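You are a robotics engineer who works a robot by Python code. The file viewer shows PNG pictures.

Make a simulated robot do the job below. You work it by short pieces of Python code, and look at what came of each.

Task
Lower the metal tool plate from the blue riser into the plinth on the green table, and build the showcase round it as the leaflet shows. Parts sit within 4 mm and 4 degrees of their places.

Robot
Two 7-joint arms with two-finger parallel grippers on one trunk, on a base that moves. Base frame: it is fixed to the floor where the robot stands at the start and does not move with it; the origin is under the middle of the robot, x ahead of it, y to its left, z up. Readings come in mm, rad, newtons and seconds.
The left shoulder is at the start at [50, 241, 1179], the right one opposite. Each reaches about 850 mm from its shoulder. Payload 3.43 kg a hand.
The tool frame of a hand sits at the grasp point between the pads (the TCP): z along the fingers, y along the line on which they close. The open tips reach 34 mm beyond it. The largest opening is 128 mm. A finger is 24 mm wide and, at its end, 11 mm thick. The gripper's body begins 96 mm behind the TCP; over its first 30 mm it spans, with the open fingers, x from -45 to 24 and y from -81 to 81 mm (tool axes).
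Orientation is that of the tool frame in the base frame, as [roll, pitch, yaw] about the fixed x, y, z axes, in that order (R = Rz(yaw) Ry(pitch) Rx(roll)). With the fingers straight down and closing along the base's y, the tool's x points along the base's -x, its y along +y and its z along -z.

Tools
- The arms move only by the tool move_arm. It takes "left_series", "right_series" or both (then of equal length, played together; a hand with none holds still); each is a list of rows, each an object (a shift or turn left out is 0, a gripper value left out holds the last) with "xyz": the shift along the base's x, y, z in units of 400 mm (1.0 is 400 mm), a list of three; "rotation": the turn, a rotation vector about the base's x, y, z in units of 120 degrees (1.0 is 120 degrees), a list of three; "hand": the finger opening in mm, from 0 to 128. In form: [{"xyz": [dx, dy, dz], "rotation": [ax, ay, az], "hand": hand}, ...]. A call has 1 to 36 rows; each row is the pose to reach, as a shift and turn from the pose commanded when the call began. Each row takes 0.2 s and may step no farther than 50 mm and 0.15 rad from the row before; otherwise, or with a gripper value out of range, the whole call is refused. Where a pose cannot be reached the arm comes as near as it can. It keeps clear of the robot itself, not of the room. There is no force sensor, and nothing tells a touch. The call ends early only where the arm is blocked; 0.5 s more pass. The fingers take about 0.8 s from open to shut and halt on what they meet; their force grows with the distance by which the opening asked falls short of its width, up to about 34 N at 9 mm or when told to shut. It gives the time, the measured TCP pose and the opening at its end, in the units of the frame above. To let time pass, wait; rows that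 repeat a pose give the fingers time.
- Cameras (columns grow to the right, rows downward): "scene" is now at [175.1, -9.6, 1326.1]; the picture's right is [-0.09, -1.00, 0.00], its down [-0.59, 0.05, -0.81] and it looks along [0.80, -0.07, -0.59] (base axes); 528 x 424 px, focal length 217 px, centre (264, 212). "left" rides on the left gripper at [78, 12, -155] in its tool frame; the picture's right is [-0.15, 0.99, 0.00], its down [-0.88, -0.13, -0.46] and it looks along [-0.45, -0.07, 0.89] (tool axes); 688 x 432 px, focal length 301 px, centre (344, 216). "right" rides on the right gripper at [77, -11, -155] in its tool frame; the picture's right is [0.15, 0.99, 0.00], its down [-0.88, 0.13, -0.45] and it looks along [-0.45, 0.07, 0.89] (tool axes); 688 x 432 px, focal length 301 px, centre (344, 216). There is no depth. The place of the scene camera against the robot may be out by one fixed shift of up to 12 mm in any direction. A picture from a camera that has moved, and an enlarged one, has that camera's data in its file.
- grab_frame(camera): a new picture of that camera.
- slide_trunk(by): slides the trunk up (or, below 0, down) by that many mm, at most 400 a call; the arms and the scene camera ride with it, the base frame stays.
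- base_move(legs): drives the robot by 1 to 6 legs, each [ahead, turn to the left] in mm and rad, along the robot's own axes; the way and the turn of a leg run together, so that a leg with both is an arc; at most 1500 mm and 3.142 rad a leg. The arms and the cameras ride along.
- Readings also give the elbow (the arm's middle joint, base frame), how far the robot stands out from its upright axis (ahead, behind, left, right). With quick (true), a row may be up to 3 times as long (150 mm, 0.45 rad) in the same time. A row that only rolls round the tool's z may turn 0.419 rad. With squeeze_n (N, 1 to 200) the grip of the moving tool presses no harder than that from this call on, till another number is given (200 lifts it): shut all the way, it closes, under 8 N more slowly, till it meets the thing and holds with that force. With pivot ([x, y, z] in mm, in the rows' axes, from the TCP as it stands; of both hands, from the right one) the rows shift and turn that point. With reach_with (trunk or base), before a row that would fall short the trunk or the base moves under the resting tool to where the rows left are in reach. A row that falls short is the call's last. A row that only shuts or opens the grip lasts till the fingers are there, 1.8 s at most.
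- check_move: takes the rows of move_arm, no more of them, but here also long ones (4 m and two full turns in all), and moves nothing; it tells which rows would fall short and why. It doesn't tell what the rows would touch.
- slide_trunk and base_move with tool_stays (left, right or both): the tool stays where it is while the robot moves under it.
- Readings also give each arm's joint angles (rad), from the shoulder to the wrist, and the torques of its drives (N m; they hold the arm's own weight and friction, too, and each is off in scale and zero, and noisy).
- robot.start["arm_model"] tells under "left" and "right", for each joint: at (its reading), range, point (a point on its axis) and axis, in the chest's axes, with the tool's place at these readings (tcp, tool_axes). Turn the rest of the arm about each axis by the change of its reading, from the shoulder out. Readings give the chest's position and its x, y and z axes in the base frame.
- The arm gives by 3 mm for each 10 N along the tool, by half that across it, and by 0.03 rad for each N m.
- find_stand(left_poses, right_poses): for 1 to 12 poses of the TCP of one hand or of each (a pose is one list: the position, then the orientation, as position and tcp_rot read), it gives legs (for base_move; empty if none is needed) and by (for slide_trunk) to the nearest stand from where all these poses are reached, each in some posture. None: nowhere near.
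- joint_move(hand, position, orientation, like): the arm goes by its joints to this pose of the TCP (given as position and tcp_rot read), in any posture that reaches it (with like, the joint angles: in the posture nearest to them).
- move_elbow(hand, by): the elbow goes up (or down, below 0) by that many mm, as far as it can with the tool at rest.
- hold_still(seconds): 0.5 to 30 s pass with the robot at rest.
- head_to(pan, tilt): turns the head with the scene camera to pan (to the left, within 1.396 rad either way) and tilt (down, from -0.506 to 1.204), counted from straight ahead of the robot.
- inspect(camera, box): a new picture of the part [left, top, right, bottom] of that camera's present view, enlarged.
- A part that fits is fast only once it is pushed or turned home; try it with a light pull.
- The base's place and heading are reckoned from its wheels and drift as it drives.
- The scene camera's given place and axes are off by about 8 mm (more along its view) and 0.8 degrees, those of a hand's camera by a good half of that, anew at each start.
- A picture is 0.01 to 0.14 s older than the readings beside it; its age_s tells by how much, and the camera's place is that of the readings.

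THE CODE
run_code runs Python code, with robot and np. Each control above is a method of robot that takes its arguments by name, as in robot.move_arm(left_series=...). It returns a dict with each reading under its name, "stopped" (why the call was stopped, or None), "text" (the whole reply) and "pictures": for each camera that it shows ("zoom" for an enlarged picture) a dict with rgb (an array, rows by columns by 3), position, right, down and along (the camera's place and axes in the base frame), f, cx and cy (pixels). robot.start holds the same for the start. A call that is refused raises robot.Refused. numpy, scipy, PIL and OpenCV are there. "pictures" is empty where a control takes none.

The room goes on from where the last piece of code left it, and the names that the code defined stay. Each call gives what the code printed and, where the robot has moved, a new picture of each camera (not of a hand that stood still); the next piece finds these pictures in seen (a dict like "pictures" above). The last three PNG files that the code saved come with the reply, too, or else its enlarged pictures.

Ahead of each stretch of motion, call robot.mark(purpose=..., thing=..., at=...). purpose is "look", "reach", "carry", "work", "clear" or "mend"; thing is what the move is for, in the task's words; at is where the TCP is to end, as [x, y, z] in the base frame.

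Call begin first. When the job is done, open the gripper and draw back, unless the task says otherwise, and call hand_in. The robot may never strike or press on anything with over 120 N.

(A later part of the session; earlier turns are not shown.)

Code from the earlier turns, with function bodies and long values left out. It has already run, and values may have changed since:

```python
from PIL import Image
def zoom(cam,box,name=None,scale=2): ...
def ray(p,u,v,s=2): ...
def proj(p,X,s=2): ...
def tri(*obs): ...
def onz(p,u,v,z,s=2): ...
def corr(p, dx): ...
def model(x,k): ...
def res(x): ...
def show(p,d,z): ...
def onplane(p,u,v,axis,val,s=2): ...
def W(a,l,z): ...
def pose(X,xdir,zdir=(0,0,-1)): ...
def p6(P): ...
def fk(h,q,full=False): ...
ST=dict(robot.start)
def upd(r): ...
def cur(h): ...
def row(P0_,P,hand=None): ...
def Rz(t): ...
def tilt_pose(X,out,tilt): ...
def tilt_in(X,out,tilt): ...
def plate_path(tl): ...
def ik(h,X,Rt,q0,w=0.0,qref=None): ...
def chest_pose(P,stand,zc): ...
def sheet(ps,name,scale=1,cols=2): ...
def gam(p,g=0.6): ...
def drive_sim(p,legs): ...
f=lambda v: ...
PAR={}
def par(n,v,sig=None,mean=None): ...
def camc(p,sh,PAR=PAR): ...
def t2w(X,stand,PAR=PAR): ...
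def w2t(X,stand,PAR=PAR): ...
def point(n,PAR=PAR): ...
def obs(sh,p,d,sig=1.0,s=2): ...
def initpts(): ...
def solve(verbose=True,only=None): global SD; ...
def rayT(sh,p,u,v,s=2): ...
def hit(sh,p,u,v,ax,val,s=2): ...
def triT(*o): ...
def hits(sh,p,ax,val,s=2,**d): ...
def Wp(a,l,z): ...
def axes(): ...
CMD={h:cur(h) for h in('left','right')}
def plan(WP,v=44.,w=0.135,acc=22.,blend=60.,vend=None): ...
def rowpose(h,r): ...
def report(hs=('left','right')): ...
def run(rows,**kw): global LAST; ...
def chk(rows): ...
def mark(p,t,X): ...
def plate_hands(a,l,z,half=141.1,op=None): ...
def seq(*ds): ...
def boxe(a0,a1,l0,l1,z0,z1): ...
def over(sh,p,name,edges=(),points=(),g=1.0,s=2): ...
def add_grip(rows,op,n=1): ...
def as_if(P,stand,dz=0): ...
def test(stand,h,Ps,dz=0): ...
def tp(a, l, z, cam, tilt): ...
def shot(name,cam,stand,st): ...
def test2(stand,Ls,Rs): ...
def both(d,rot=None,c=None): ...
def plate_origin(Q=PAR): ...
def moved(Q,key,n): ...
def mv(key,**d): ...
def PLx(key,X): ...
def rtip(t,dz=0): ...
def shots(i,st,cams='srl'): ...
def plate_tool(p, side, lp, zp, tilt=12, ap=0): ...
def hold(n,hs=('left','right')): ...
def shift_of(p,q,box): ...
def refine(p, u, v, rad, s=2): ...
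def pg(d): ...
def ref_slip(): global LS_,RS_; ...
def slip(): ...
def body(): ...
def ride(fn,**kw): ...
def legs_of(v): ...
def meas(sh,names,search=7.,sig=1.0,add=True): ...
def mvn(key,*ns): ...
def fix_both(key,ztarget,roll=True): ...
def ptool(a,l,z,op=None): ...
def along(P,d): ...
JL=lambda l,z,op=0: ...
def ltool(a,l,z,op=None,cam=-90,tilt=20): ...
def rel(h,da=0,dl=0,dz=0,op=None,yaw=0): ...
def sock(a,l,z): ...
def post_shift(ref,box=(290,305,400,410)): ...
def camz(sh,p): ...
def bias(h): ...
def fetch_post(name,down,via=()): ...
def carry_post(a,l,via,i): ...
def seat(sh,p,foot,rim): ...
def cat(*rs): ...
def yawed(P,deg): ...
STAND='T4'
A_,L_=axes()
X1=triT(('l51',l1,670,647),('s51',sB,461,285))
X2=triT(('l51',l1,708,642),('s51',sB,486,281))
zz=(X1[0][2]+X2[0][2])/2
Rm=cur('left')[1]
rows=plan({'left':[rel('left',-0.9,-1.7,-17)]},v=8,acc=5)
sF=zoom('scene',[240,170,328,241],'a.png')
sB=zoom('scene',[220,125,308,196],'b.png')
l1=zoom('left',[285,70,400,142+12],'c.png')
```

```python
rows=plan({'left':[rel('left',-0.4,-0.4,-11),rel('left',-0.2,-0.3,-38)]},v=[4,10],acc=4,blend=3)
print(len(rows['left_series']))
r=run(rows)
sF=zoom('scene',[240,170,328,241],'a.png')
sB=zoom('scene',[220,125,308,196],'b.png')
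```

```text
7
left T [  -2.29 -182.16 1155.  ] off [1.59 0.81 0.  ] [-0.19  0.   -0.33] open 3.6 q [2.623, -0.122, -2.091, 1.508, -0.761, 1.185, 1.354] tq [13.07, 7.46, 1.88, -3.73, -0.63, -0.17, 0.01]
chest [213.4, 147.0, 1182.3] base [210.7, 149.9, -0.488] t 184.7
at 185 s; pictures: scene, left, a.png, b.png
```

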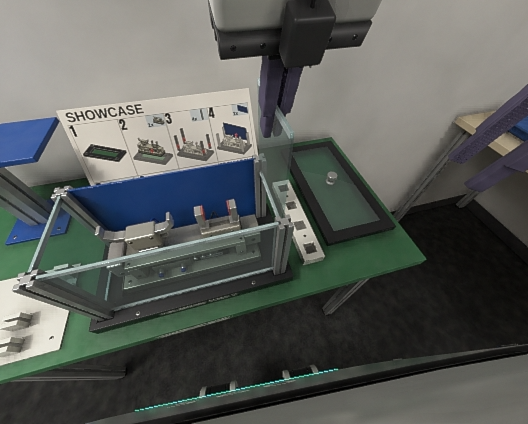

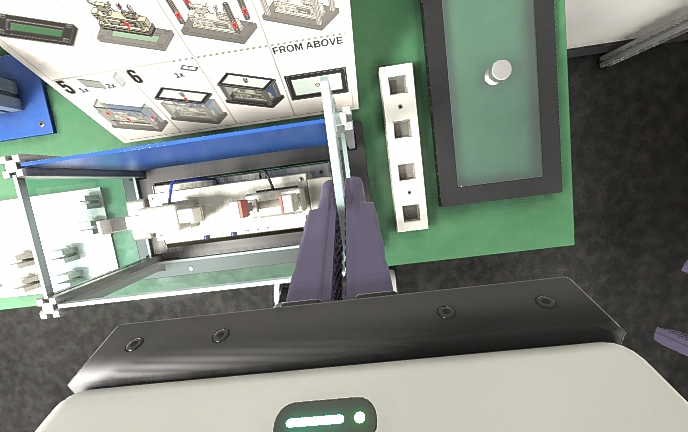

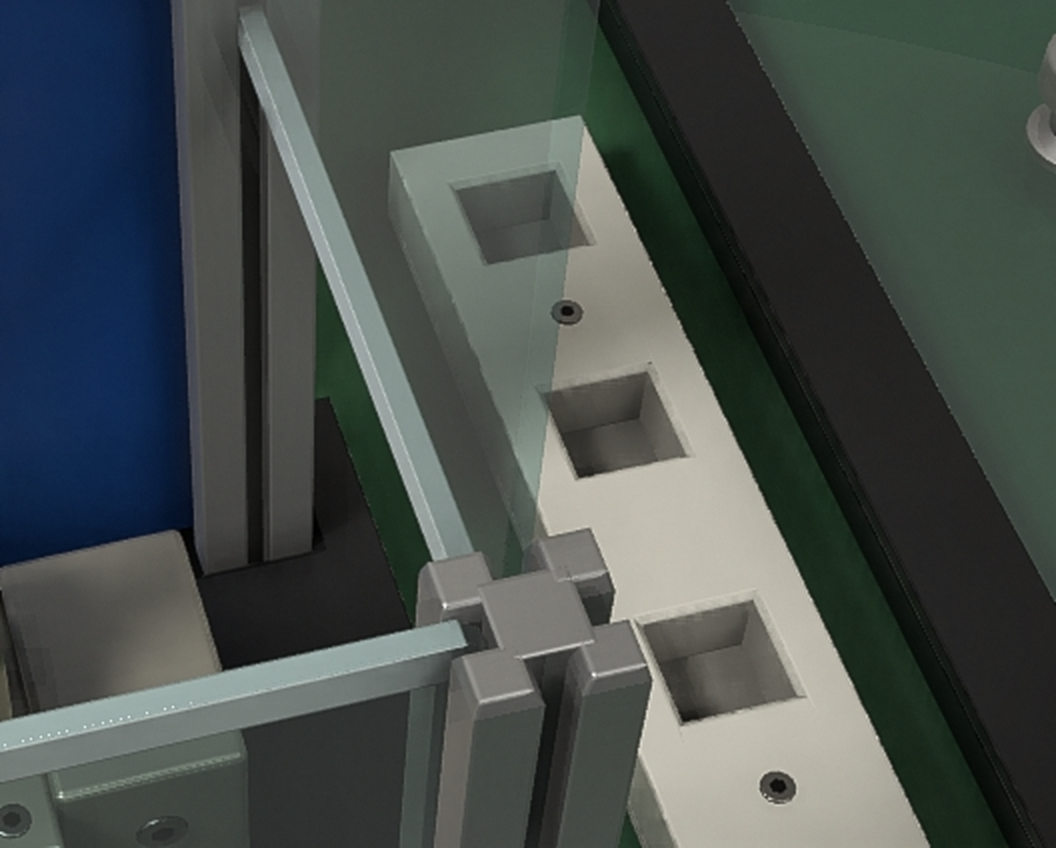

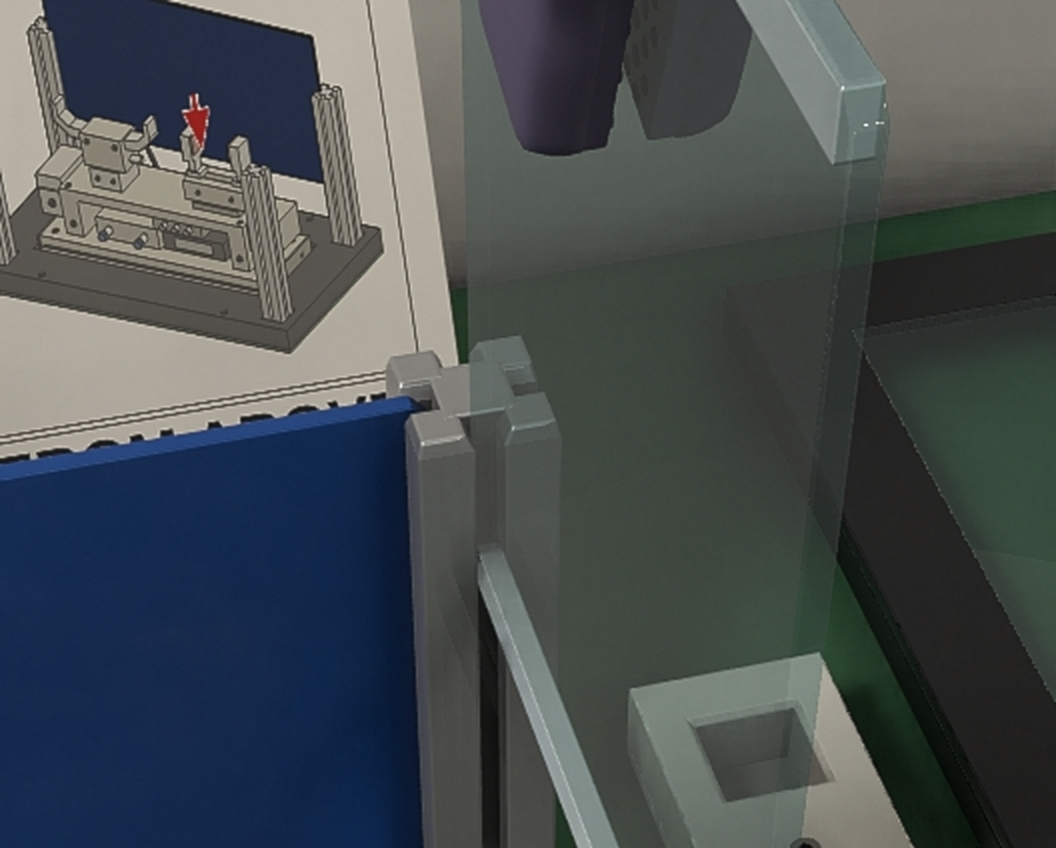

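```python
rows=plan({'left':[rel('left',0,0,-30),rel('left',0,0,-145),rel('left',0,0,-154)]},v=[22,24,6],acc=9,blend=4)
print(len(rows['left_series']));chk(rows)
r=run(rows)
shots(53,dict(ST),'srl')
l1=zoom('left',[240,0,470,144],'a.png')
lk=zoom('left',[490,0,688,124],'b.png')
rk=zoom('right',[452,80,567,152],'c.png')
```

```text
9
9 rows: every row is in reach
left T [  -2.81 -182.48 1002.  ] off [1.07 0.49 1.  ] [-0.25 -0.11 -0.47] open 3.6 q [2.353, -0.188, -2.157, 1.698, -1.129, 0.941, 1.702] tq [14.86, 5.41, 1.91, -2.31, -0.62, -0.05, 0.07]
chest [213.0, 147.3, 1181.9] base [210.7, 149.9, -0.488] t 186.8
at 187 s; pictures: scene, left, a.png, b.png, c.png
```

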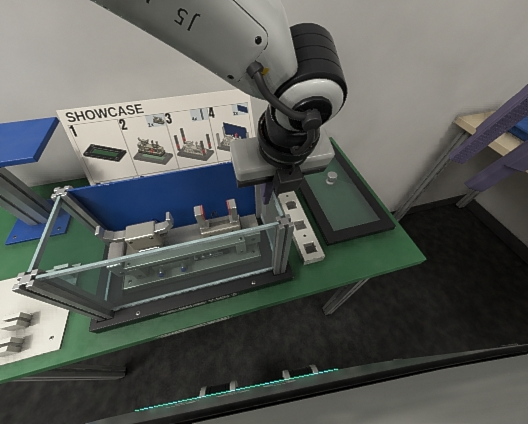

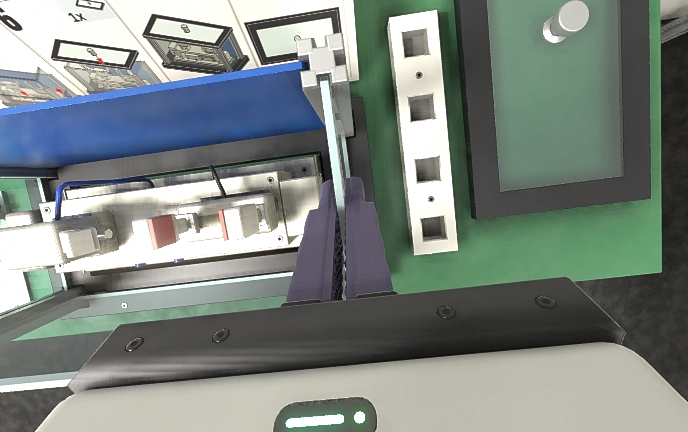

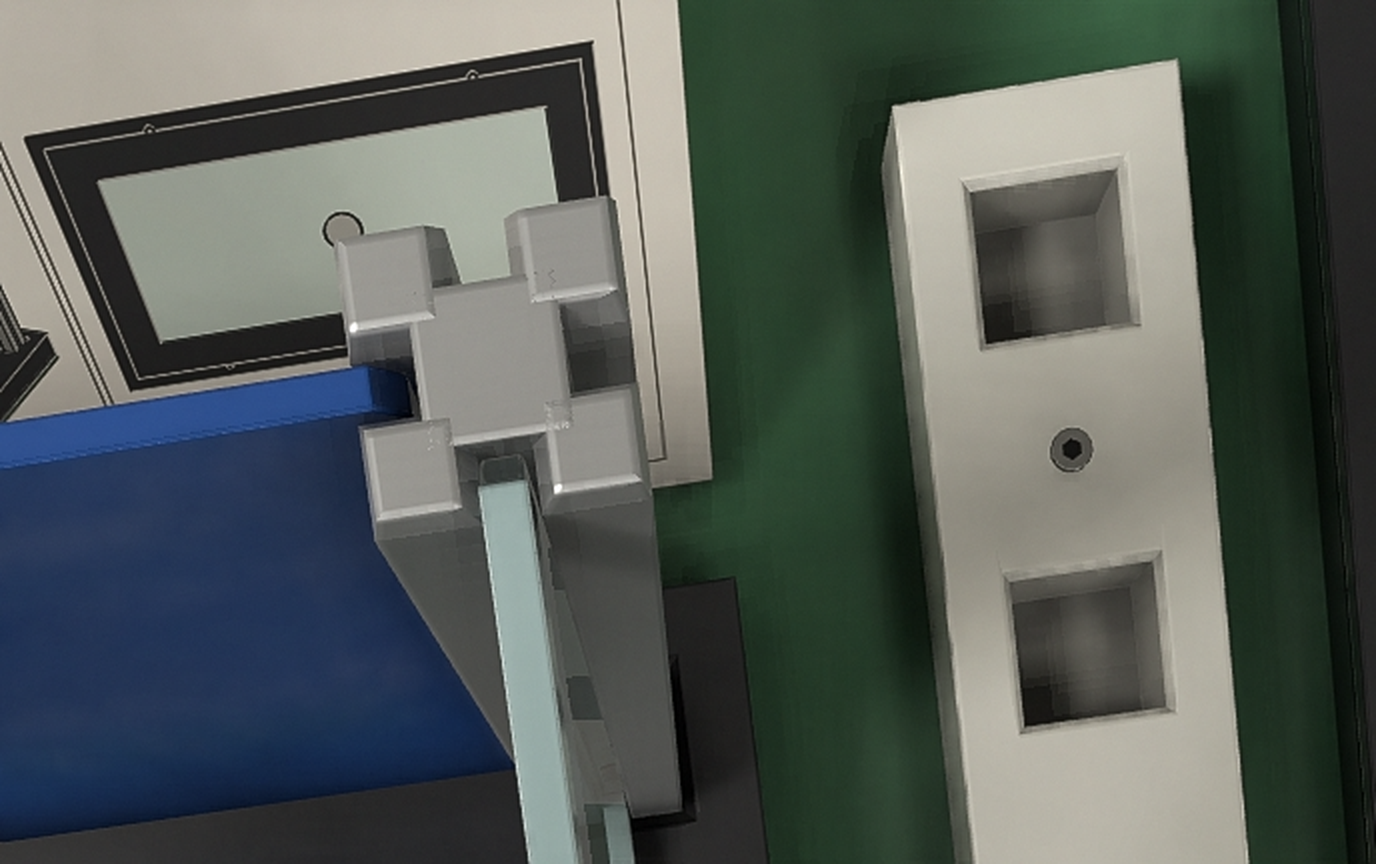

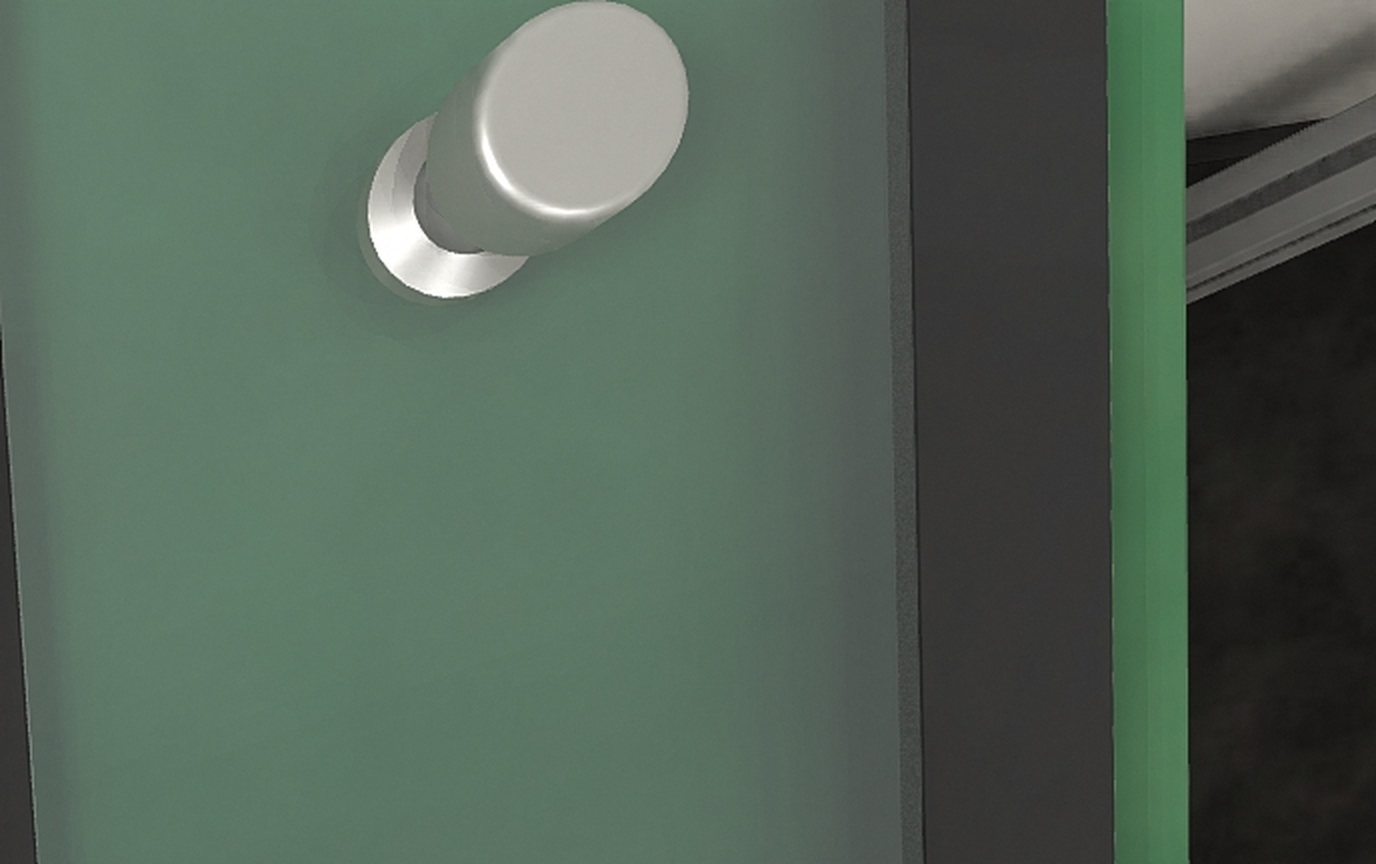

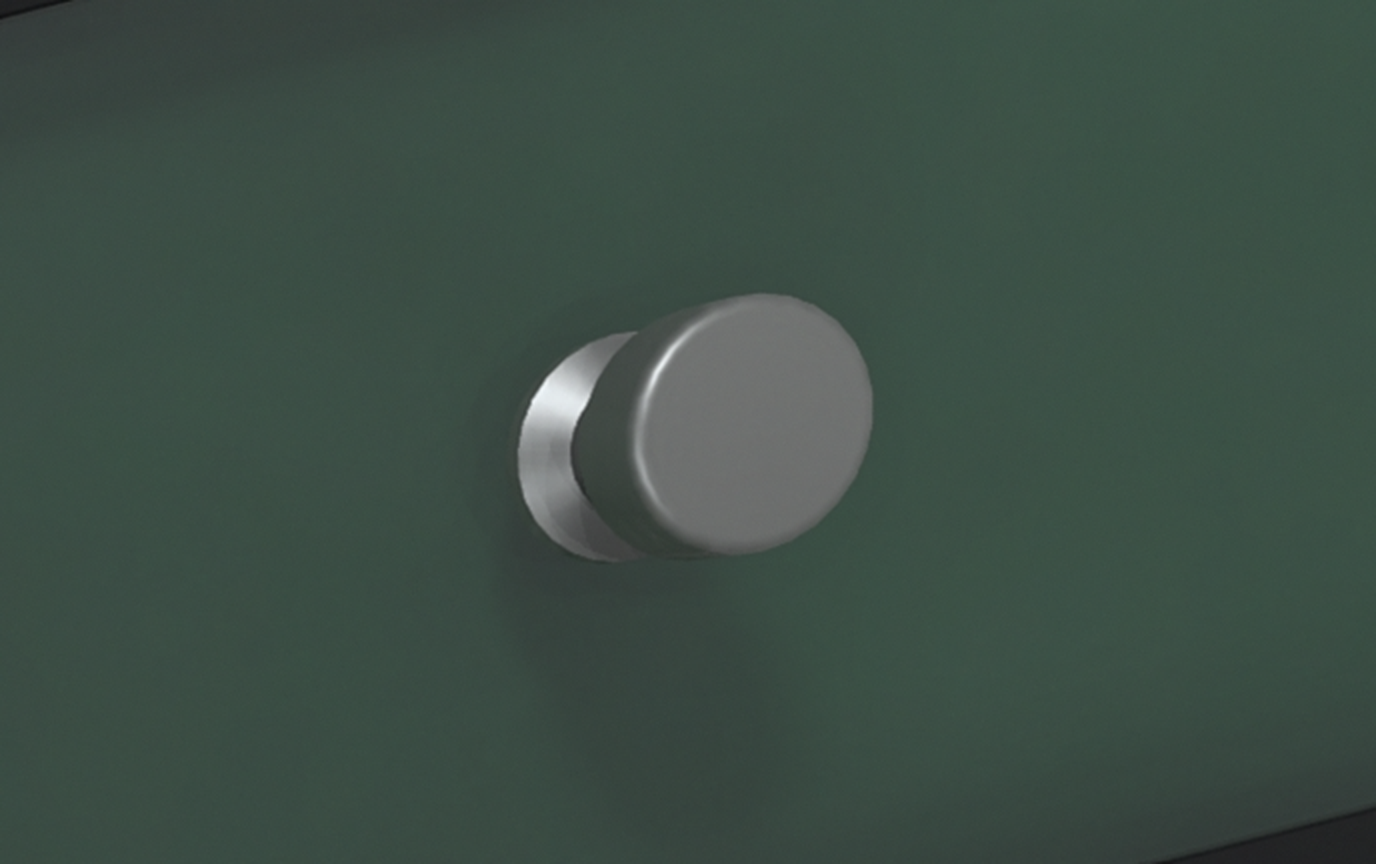

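```python
t=meas('s53',['sFL','sFR','hF','hB'])+meas('l53',['sFL','hF','hB'])+meas('r53',['hF','hB'])
solve(False);A_,L_=axes()
print('knob top',triT(('l53',lk,582,107),('r53',rk,752,423)))
def sv(p,name,g=.55,s=2): Image.fromarray(gam(p,g)).resize((p['rgb'].shape[1]*s,p['rgb'].shape[0]*s),Image.LANCZOS).save(name)
lf=zoom('left',[440,140,688,295]);sv(lf,'a.png')
rf=zoom('right',[340,0,688,218]);sv(rf,'b.png')
sf=zoom('scene',[300,195,400,262]);sv(sf,'c.png')
```

```text
s53 sFL shift mm [ 0.39 -0.9 ] score 1.08 
s53 sFR shift mm [ 0.34 -0.78] score 0.98 
s53 hF shift mm [ 0.28 -0.77] score 1.01 
s53 hB shift mm [ 0.28 -0.77] score 1.07 
l53 sFL shift mm [-0.25  1.68] score 0.98 
l53 hF shift mm [-1.32  0.61] score 0.97 
l53 hB shift mm [-0.88  0.16] score 1.10 
r53 hF shift mm [ 1.18 -0.4 ] score 1.01 
r53 hB shift mm [ 1.22 -0.7 ] score 1.12 
knob top (array([ 152.3 , -426.79,  846.83]), array([0.37, 0.37]))
at 187 s; pictures: a.png, b.png, c.png
```

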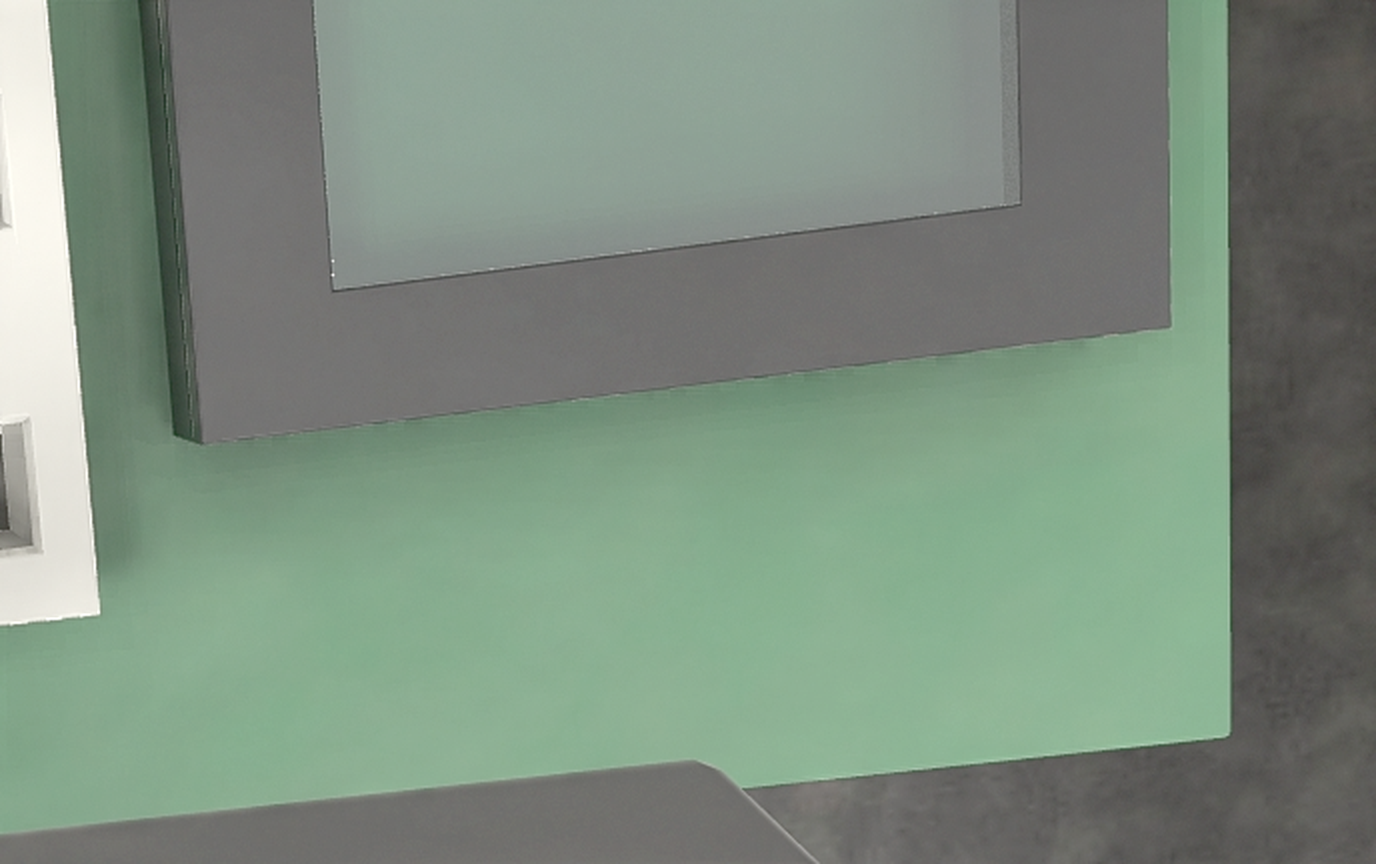

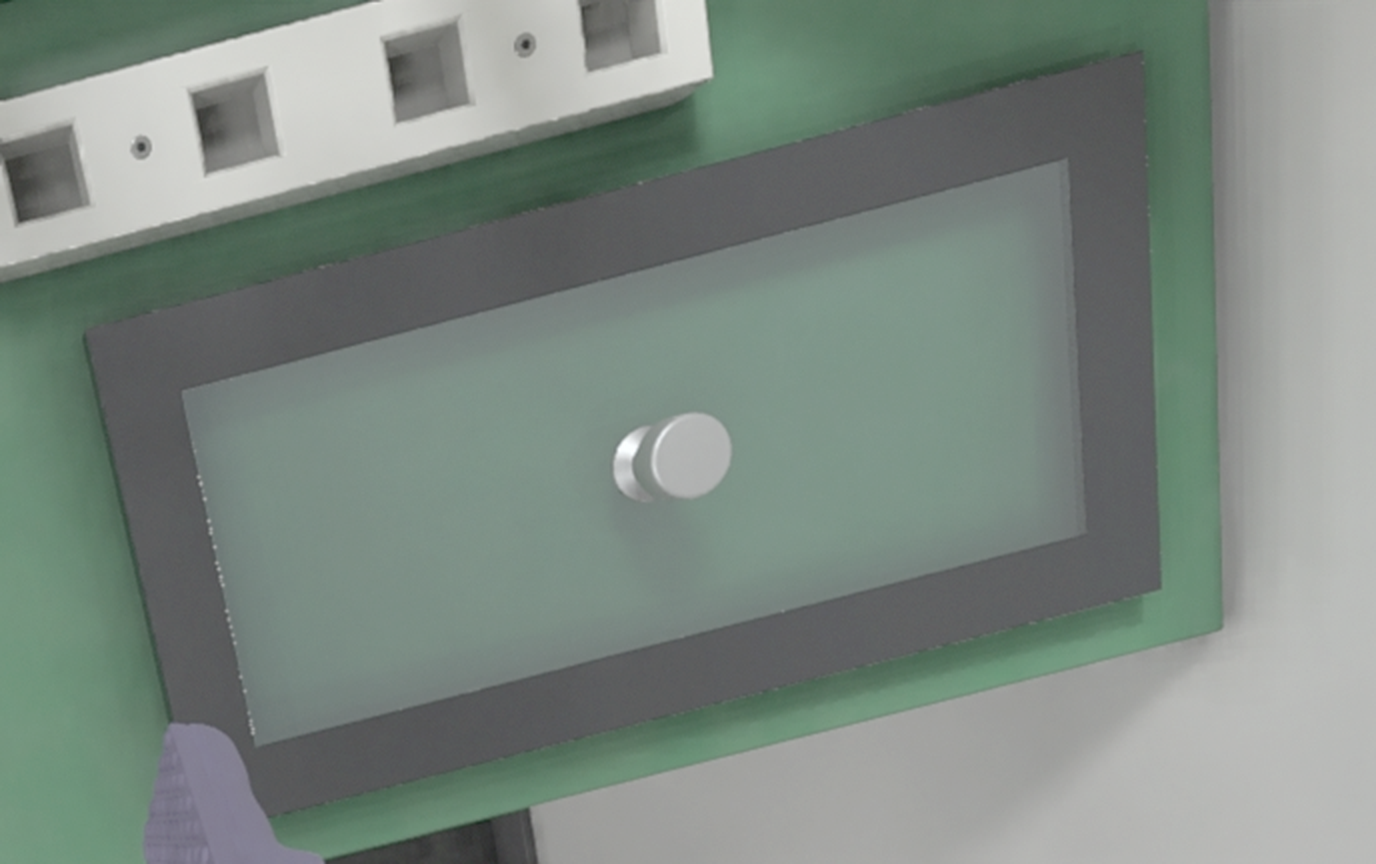

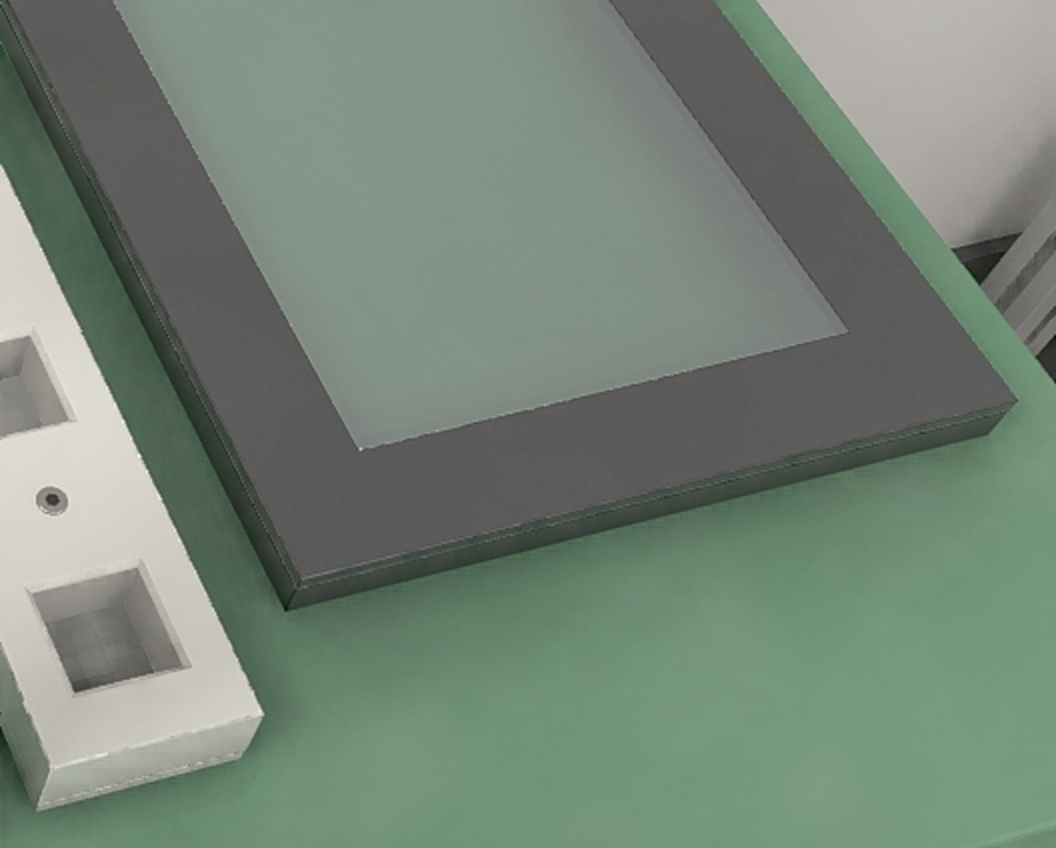

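```python
print('FL top',triT(('l53',lf,202,443),('r53',rf,88,329),('s53',sf,300,580)))
print('FR top',triT(('l53',lf,1171,327),('s53',sf,1018,401)))
print('in FL',triT(('l53',lf,333,291),('r53',rf,182,390),('s53',sf,360,450)))
print('in FR',triT(('l53',lf,1021,205),('r53',rf,255,746),('s53',sf,848,332)))
print('FL bot',triT(('l53',lf,175,434),('s53',sf,286,610)))
hits('r53',rf,'z',817.5,FL=(88,329),BL=(1143,55),BR=(1162,589),iFL=(182,390),iFR=(255,746),iBL=(1069,159),iBR=(1086,533))
hits('s53',sf,'a',-46.5,top=(300,580),line=(297,588),bot=(286,610))
hits('r53',rk,'z',846.5,top=(764,293),bot=(735,555),left=(632,440),right=(873,405))
```

```text
FL top (array([ -46.72, -327.36,  815.63]), array([0.25, 0.39, 0.26]))
FR top (array([ -47.1 , -526.04,  815.98]), array([0.23, 0.23]))
in FL (array([ -17.43, -356.88,  816.84]), array([0.2 , 0.36, 0.26]))
in FR (array([ -17.68, -495.63,  817.23]), array([0.33, 0.12, 0.32]))
FL bot (array([ -46.93, -327.4 ,  800.36]), array([0.01, 0.01]))
   FL [ -46.59 -327.65  817.5 ]
   BL [ 349.92 -329.5   817.5 ]
   BR [ 349.92 -525.74  817.5 ]
   iFL [ -17.2  -356.94  817.5 ]
   iFR [ -17.85 -495.58  817.5 ]
   iBL [ 321.02 -357.89  817.5 ]
   iBR [ 320.5  -495.91  817.5 ]
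   top [ -46.5  -327.68  814.57]
   line [ -46.5  -327.95  810.47]
   bot [ -46.5  -327.87  799.37]
   top [ 155.33 -412.34  846.5 ]
   bot [ 148.16 -441.37  846.5 ]
   left [ 137.63 -425.08  846.5 ]
   right [ 166.68 -428.24  846.5 ]
at 187 s; pictures: none, as the robot has not moved
```

```python
CMD['right']=cur('right')
mark('clear','right side pane',Wp(-10,-182,1085))
run({'left_series':[{'hand':26.}]})
mark('reach','lid',Wp(150,-426.8,857))
LT=8
WL=[ltool(-10,-182.5,1090,26,0),ltool(-20,60,1105,40,-45),tp(-20,310,1095,-90,15)+(48,),tp(-20,320,1095,-90,15)+(48,)]
WR=[tp(-90,-446,1105,58,14)+(50,),tp(50,-436,1020,25,11)+(56,),tp(147,-426.8,905,0,LT)+(56,),tp(150,-426.8,858,0,LT)+(56,)]
rows=plan({'left':WL,'right':WR},v=[36,46,44,16],acc=18,blend=[22,50,18])
print(len(rows['left_series']));chk(rows)
r=run(rows)
shots(54,dict(ST),'srl')
rk=zoom('right',[230,110,460,254],'a.png')
sk=zoom('scene',[290,130,378,201],'b.png')
```

```text
left T [  -2.49 -183.22 1000.6 ] off [ 1.41 -0.34 -0.4 ] [-0.25 -0.11 -0.47] open 25.7 q [2.353, -0.192, -2.161, 1.702, -1.129, 0.935, 1.705] tq [14.25, 6.79, 2.59, -2.67, -0.49, -0.04, 0.0]
chest [213.3, 147.1, 1181.8] base [210.8, 149.8, -0.488] t 187.7
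18
18 rows: every row is in reach
left T [ -16.8   320.64 1093.8 ] off [ 3.2   0.64 -1.2 ] [-0.18  0.09 -0.4 ] open 48.1 q [2.459, 1.52, -2.046, 1.784, -1.18, 1.857, -1.107] tq [8.36, -10.74, 4.91, -0.2, 0.19, -0.08, 0.11]
right T [ 148.79 -427.13  857.3 ] off [-1.21 -0.33 -0.7 ] [-0.2  -0.02 -0.11] open 54.8 q [1.641, 0.646, -2.03, 1.19, -1.417, 1.082, 0.412] tq [16.67, 0.12, 5.54, -0.9, -0.13, -0.27, 0.07]
chest [213.6, 148.1, 1184.3] base [210.7, 149.9, -0.488] t 191.9
at 192 s; pictures: scene, right, left, a.png, b.png
```

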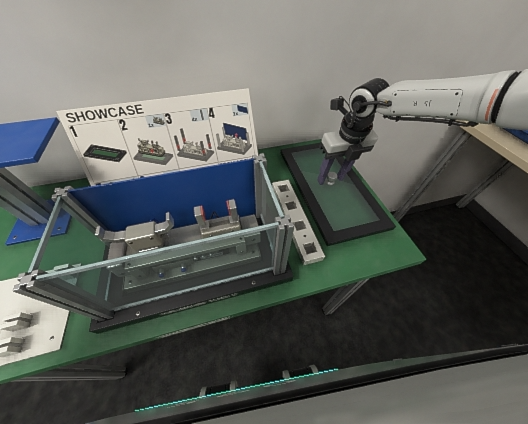

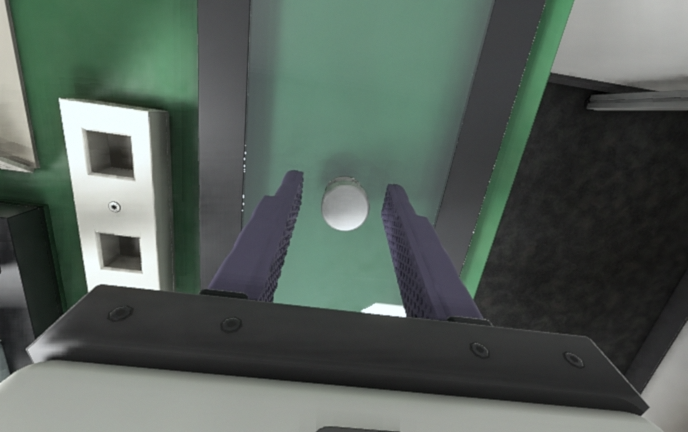

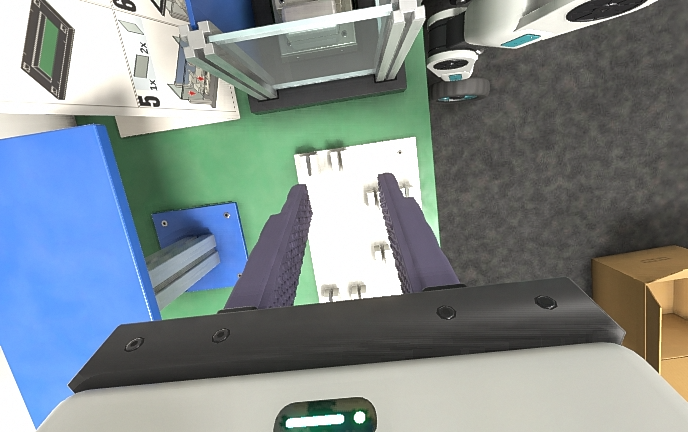

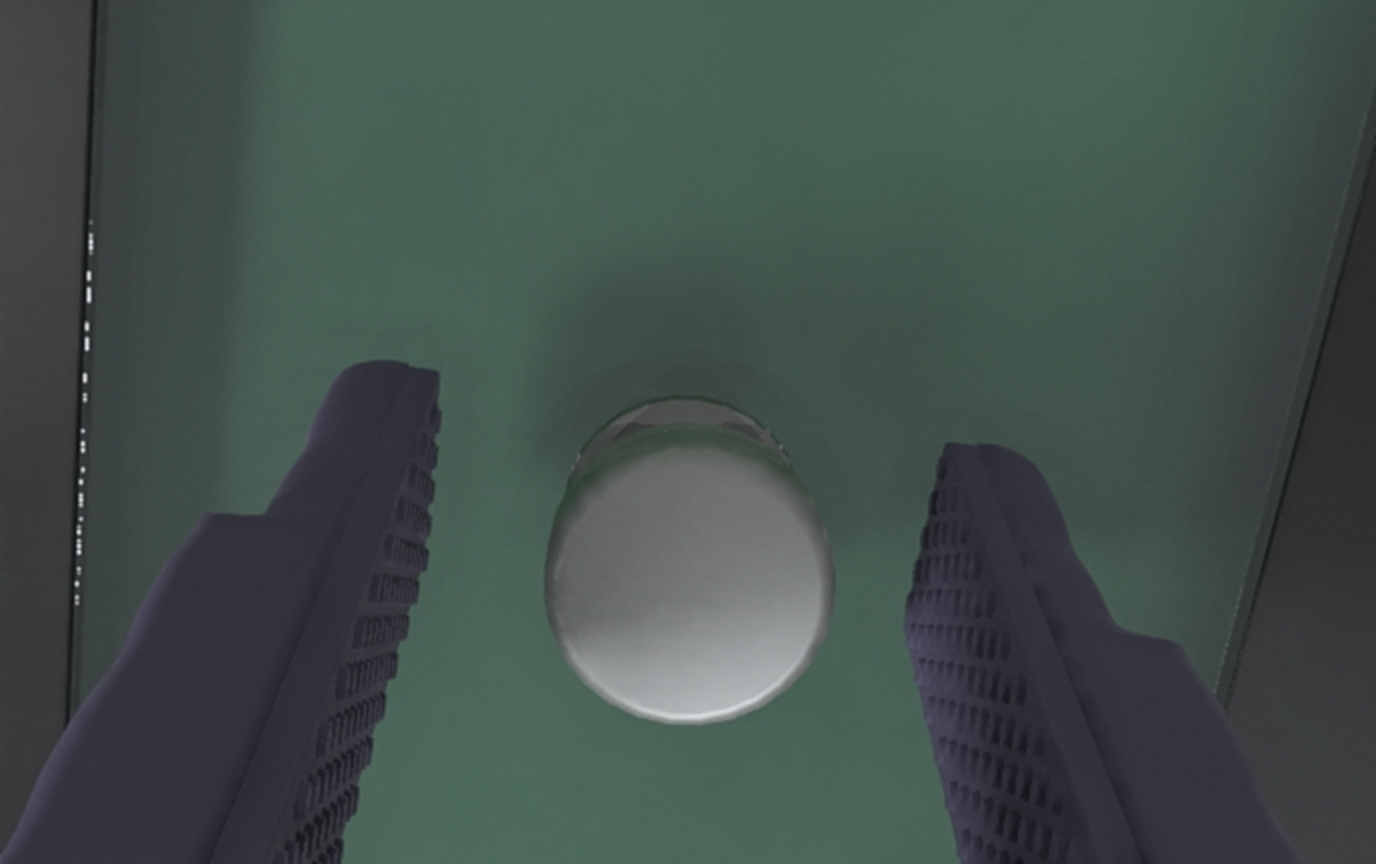

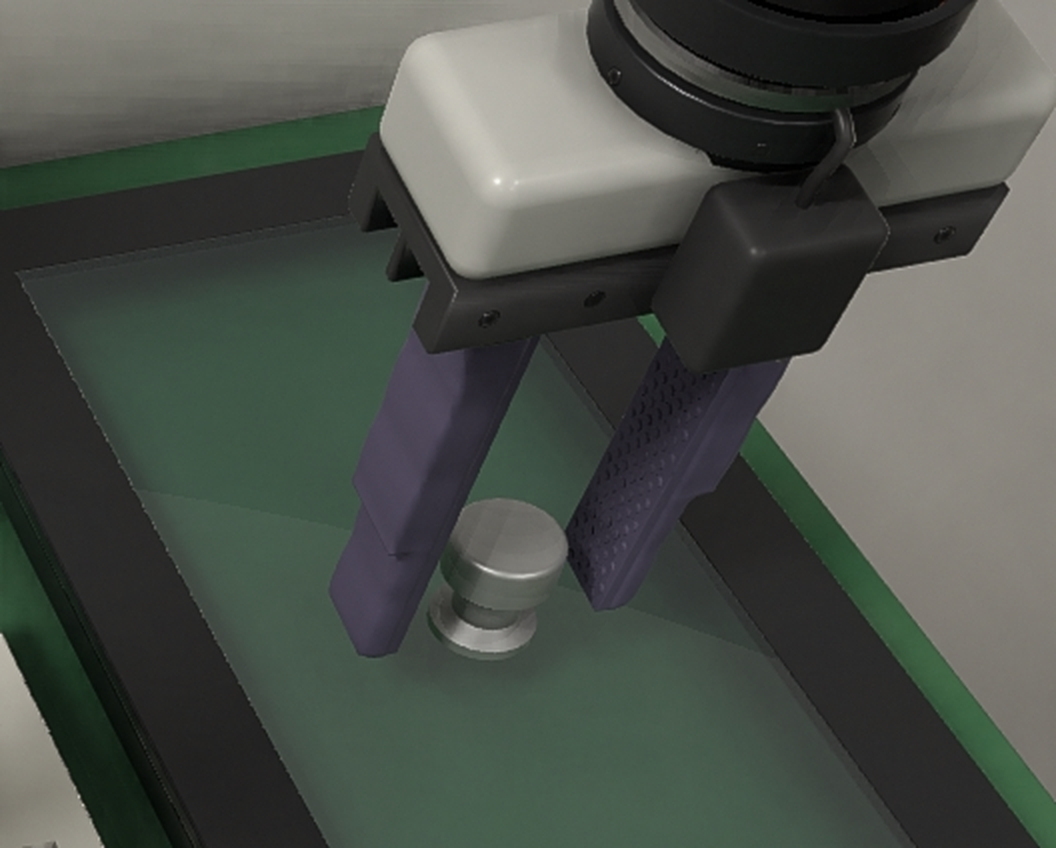

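```python
hits('r54',rk,'z',846.3,c=(689,583))
tq0=np.array(ST['right_joint torques'])
mark('reach','lid',Wp(150,-426.8,856))
rows=plan({'right':[rel('right',1.2,0.2,-1.5,40)]},v=10,acc=10)
rows=add_grip(rows,{'right':0.},3) if False else {'right_series':rows['right_series']+[dict(rows['right_series'][-1],hand=0.)]*3}
r=run(rows)
shots(55,dict(ST),'sr')
rk0=zoom('right',[230,110,460,254]);rf0=zoom('right',[0,0,688,432])
LPICK=w2t(cur('right')[0],STAND);RPICK=cur('right')[1]
assert 24<ST['right_gripper_width']<33
mark('carry','lid',Wp(0,0,1061))
r=run(plan({'right':[rel('right',0,0,28)]},v=9,acc=5))
shots(56,dict(ST),'sr')
rk=zoom('right',[230,110,460,254],'a.png');rf=zoom('right',[0,0,688,432])
sk=zoom('scene',[265,120,415,250],'b.png')
sheet([rf0,rf],'c.png')
```

```text
c [ 152.34 -428.64  846.3 ]
right T [ 151.45 -427.57  856.3 ] off [ 0.25 -0.97 -0.2 ] [-0.2  -0.02 -0.11] open 28.8 q [1.637, 0.641, -2.028, 1.18, -1.415, 1.082, 0.407] tq [15.4, -1.34, 5.75, -0.74, 0.19, -0.18, -0.01]
chest [213.6, 148.0, 1184.3] base [210.7, 149.8, -0.488] t 193.0
right T [ 150.87 -427.48  883.  ] off [-0.33 -0.88 -1.5 ] [-0.2  -0.02 -0.11] open 28.8 q [1.686, 0.656, -2.012, 1.208, -1.405, 1.134, 0.412] tq [18.82, -1.07, 7.12, -1.51, -0.23, -0.43, 0.06]
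chest [213.9, 147.6, 1184.3] base [210.7, 149.8, -0.488] t 194.5
at 195 s; pictures: scene, right, a.png, b.png, c.png
```

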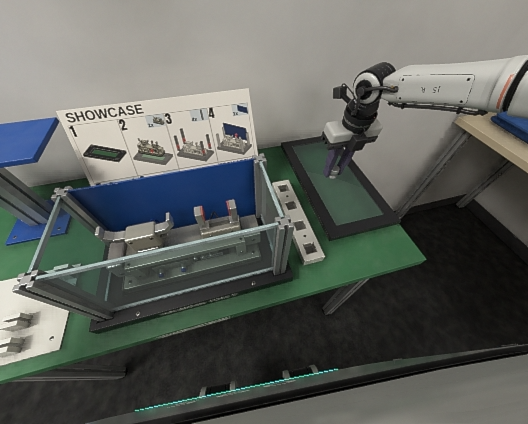

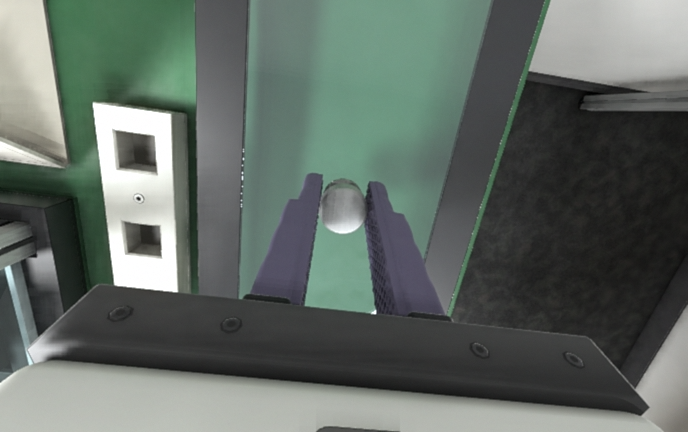

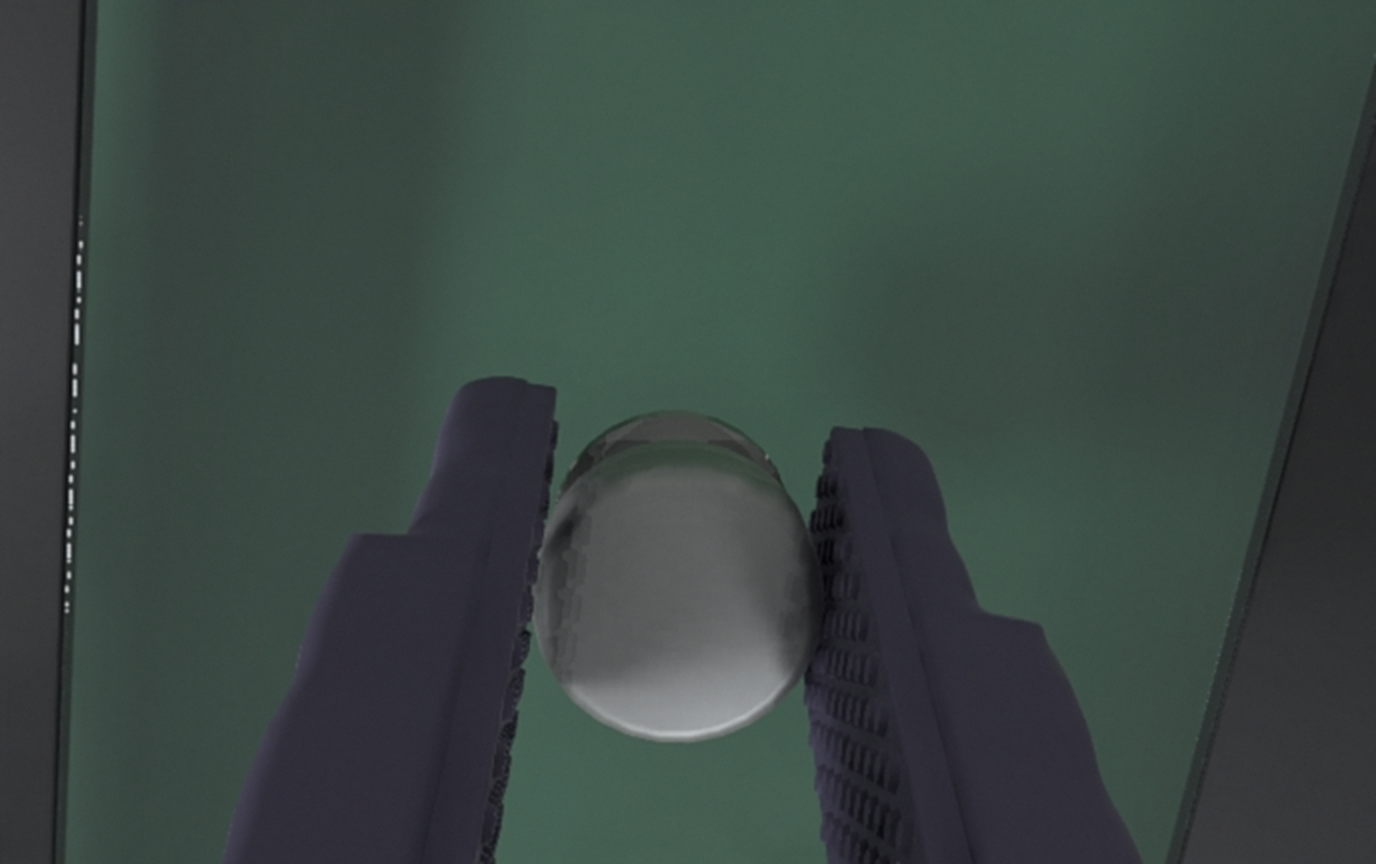

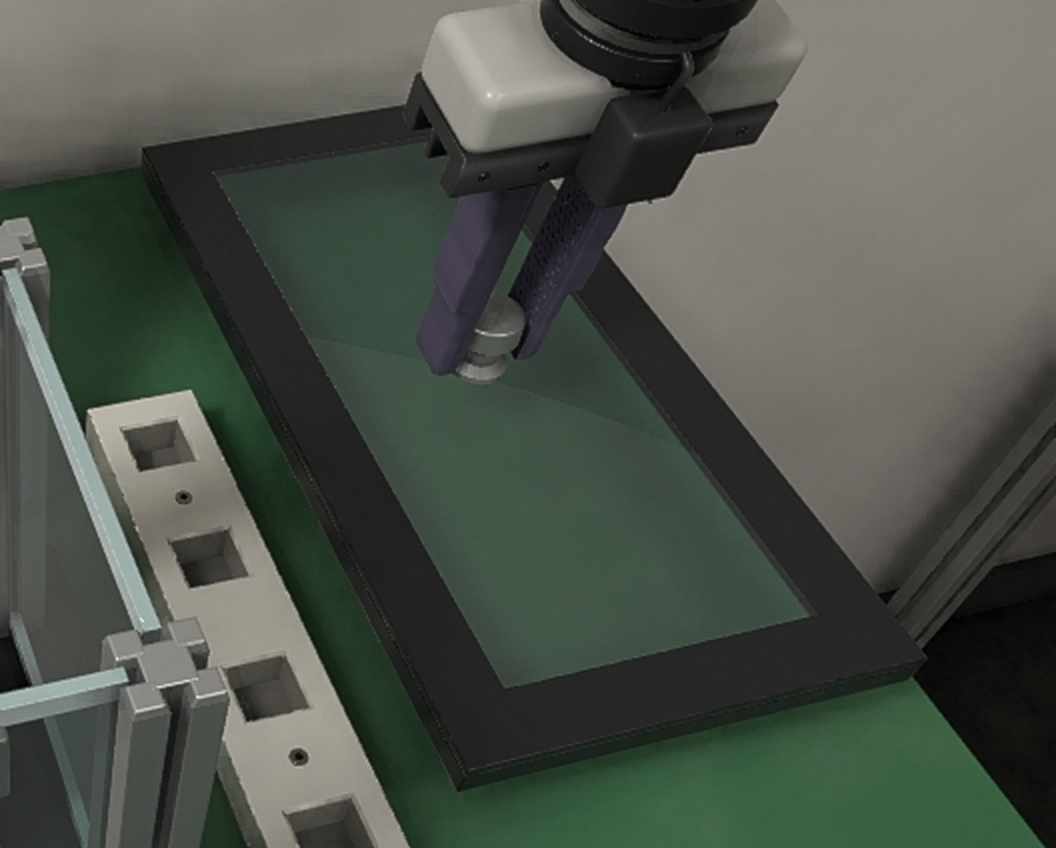

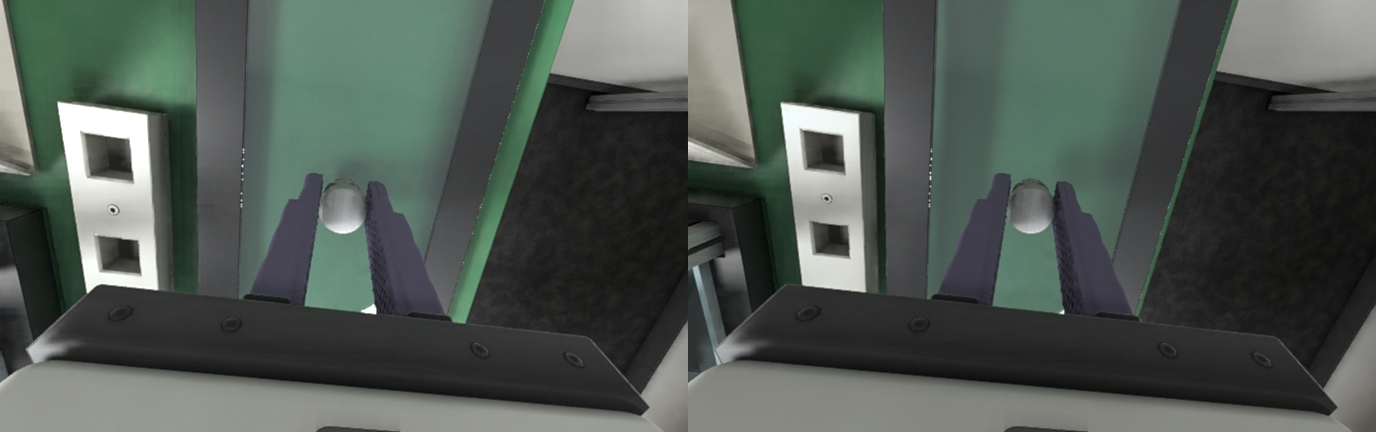

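```python
WR=[tp(115,-427,1075,2,LT),tp(35,-375,1098,22,LT),tp(5,-200,1098,62,LT),tp(0,-0.5,1083,90.2,LT)]
rows=plan({'right':WR},v=[32,34,34,30],w=0.12,acc=9,blend=[45,50,70])
print(len(rows['right_series']));chk(rows)
r=run(rows)
shots(57,dict(ST),'srl')
ps=zoom('scene',[0,100,330,365]);sv(ps,'a.png',.7)
pl=zoom('left',[150,0,470,200]);sv(pl,'b.png',.7)
pr=zoom('right',[0,0,688,432]);sv(pr,'c.png',.7)
```

```text
27
27 rows: every row is in reach
right T [   1.57    0.44 1081.9 ] off [ 1.57  0.94 -1.1 ] [-0.09  0.03  0.14] open 28.8 q [1.969, -0.04, -1.625, 1.347, -1.127, 1.461, -0.3] tq [15.06, 3.68, 7.52, -2.31, 0.04, -0.49, 0.07]
chest [214.0, 148.1, 1183.8] base [210.7, 149.9, -0.488] t 200.3
at 200 s; pictures: scene, right, a.png, b.png, c.png
```

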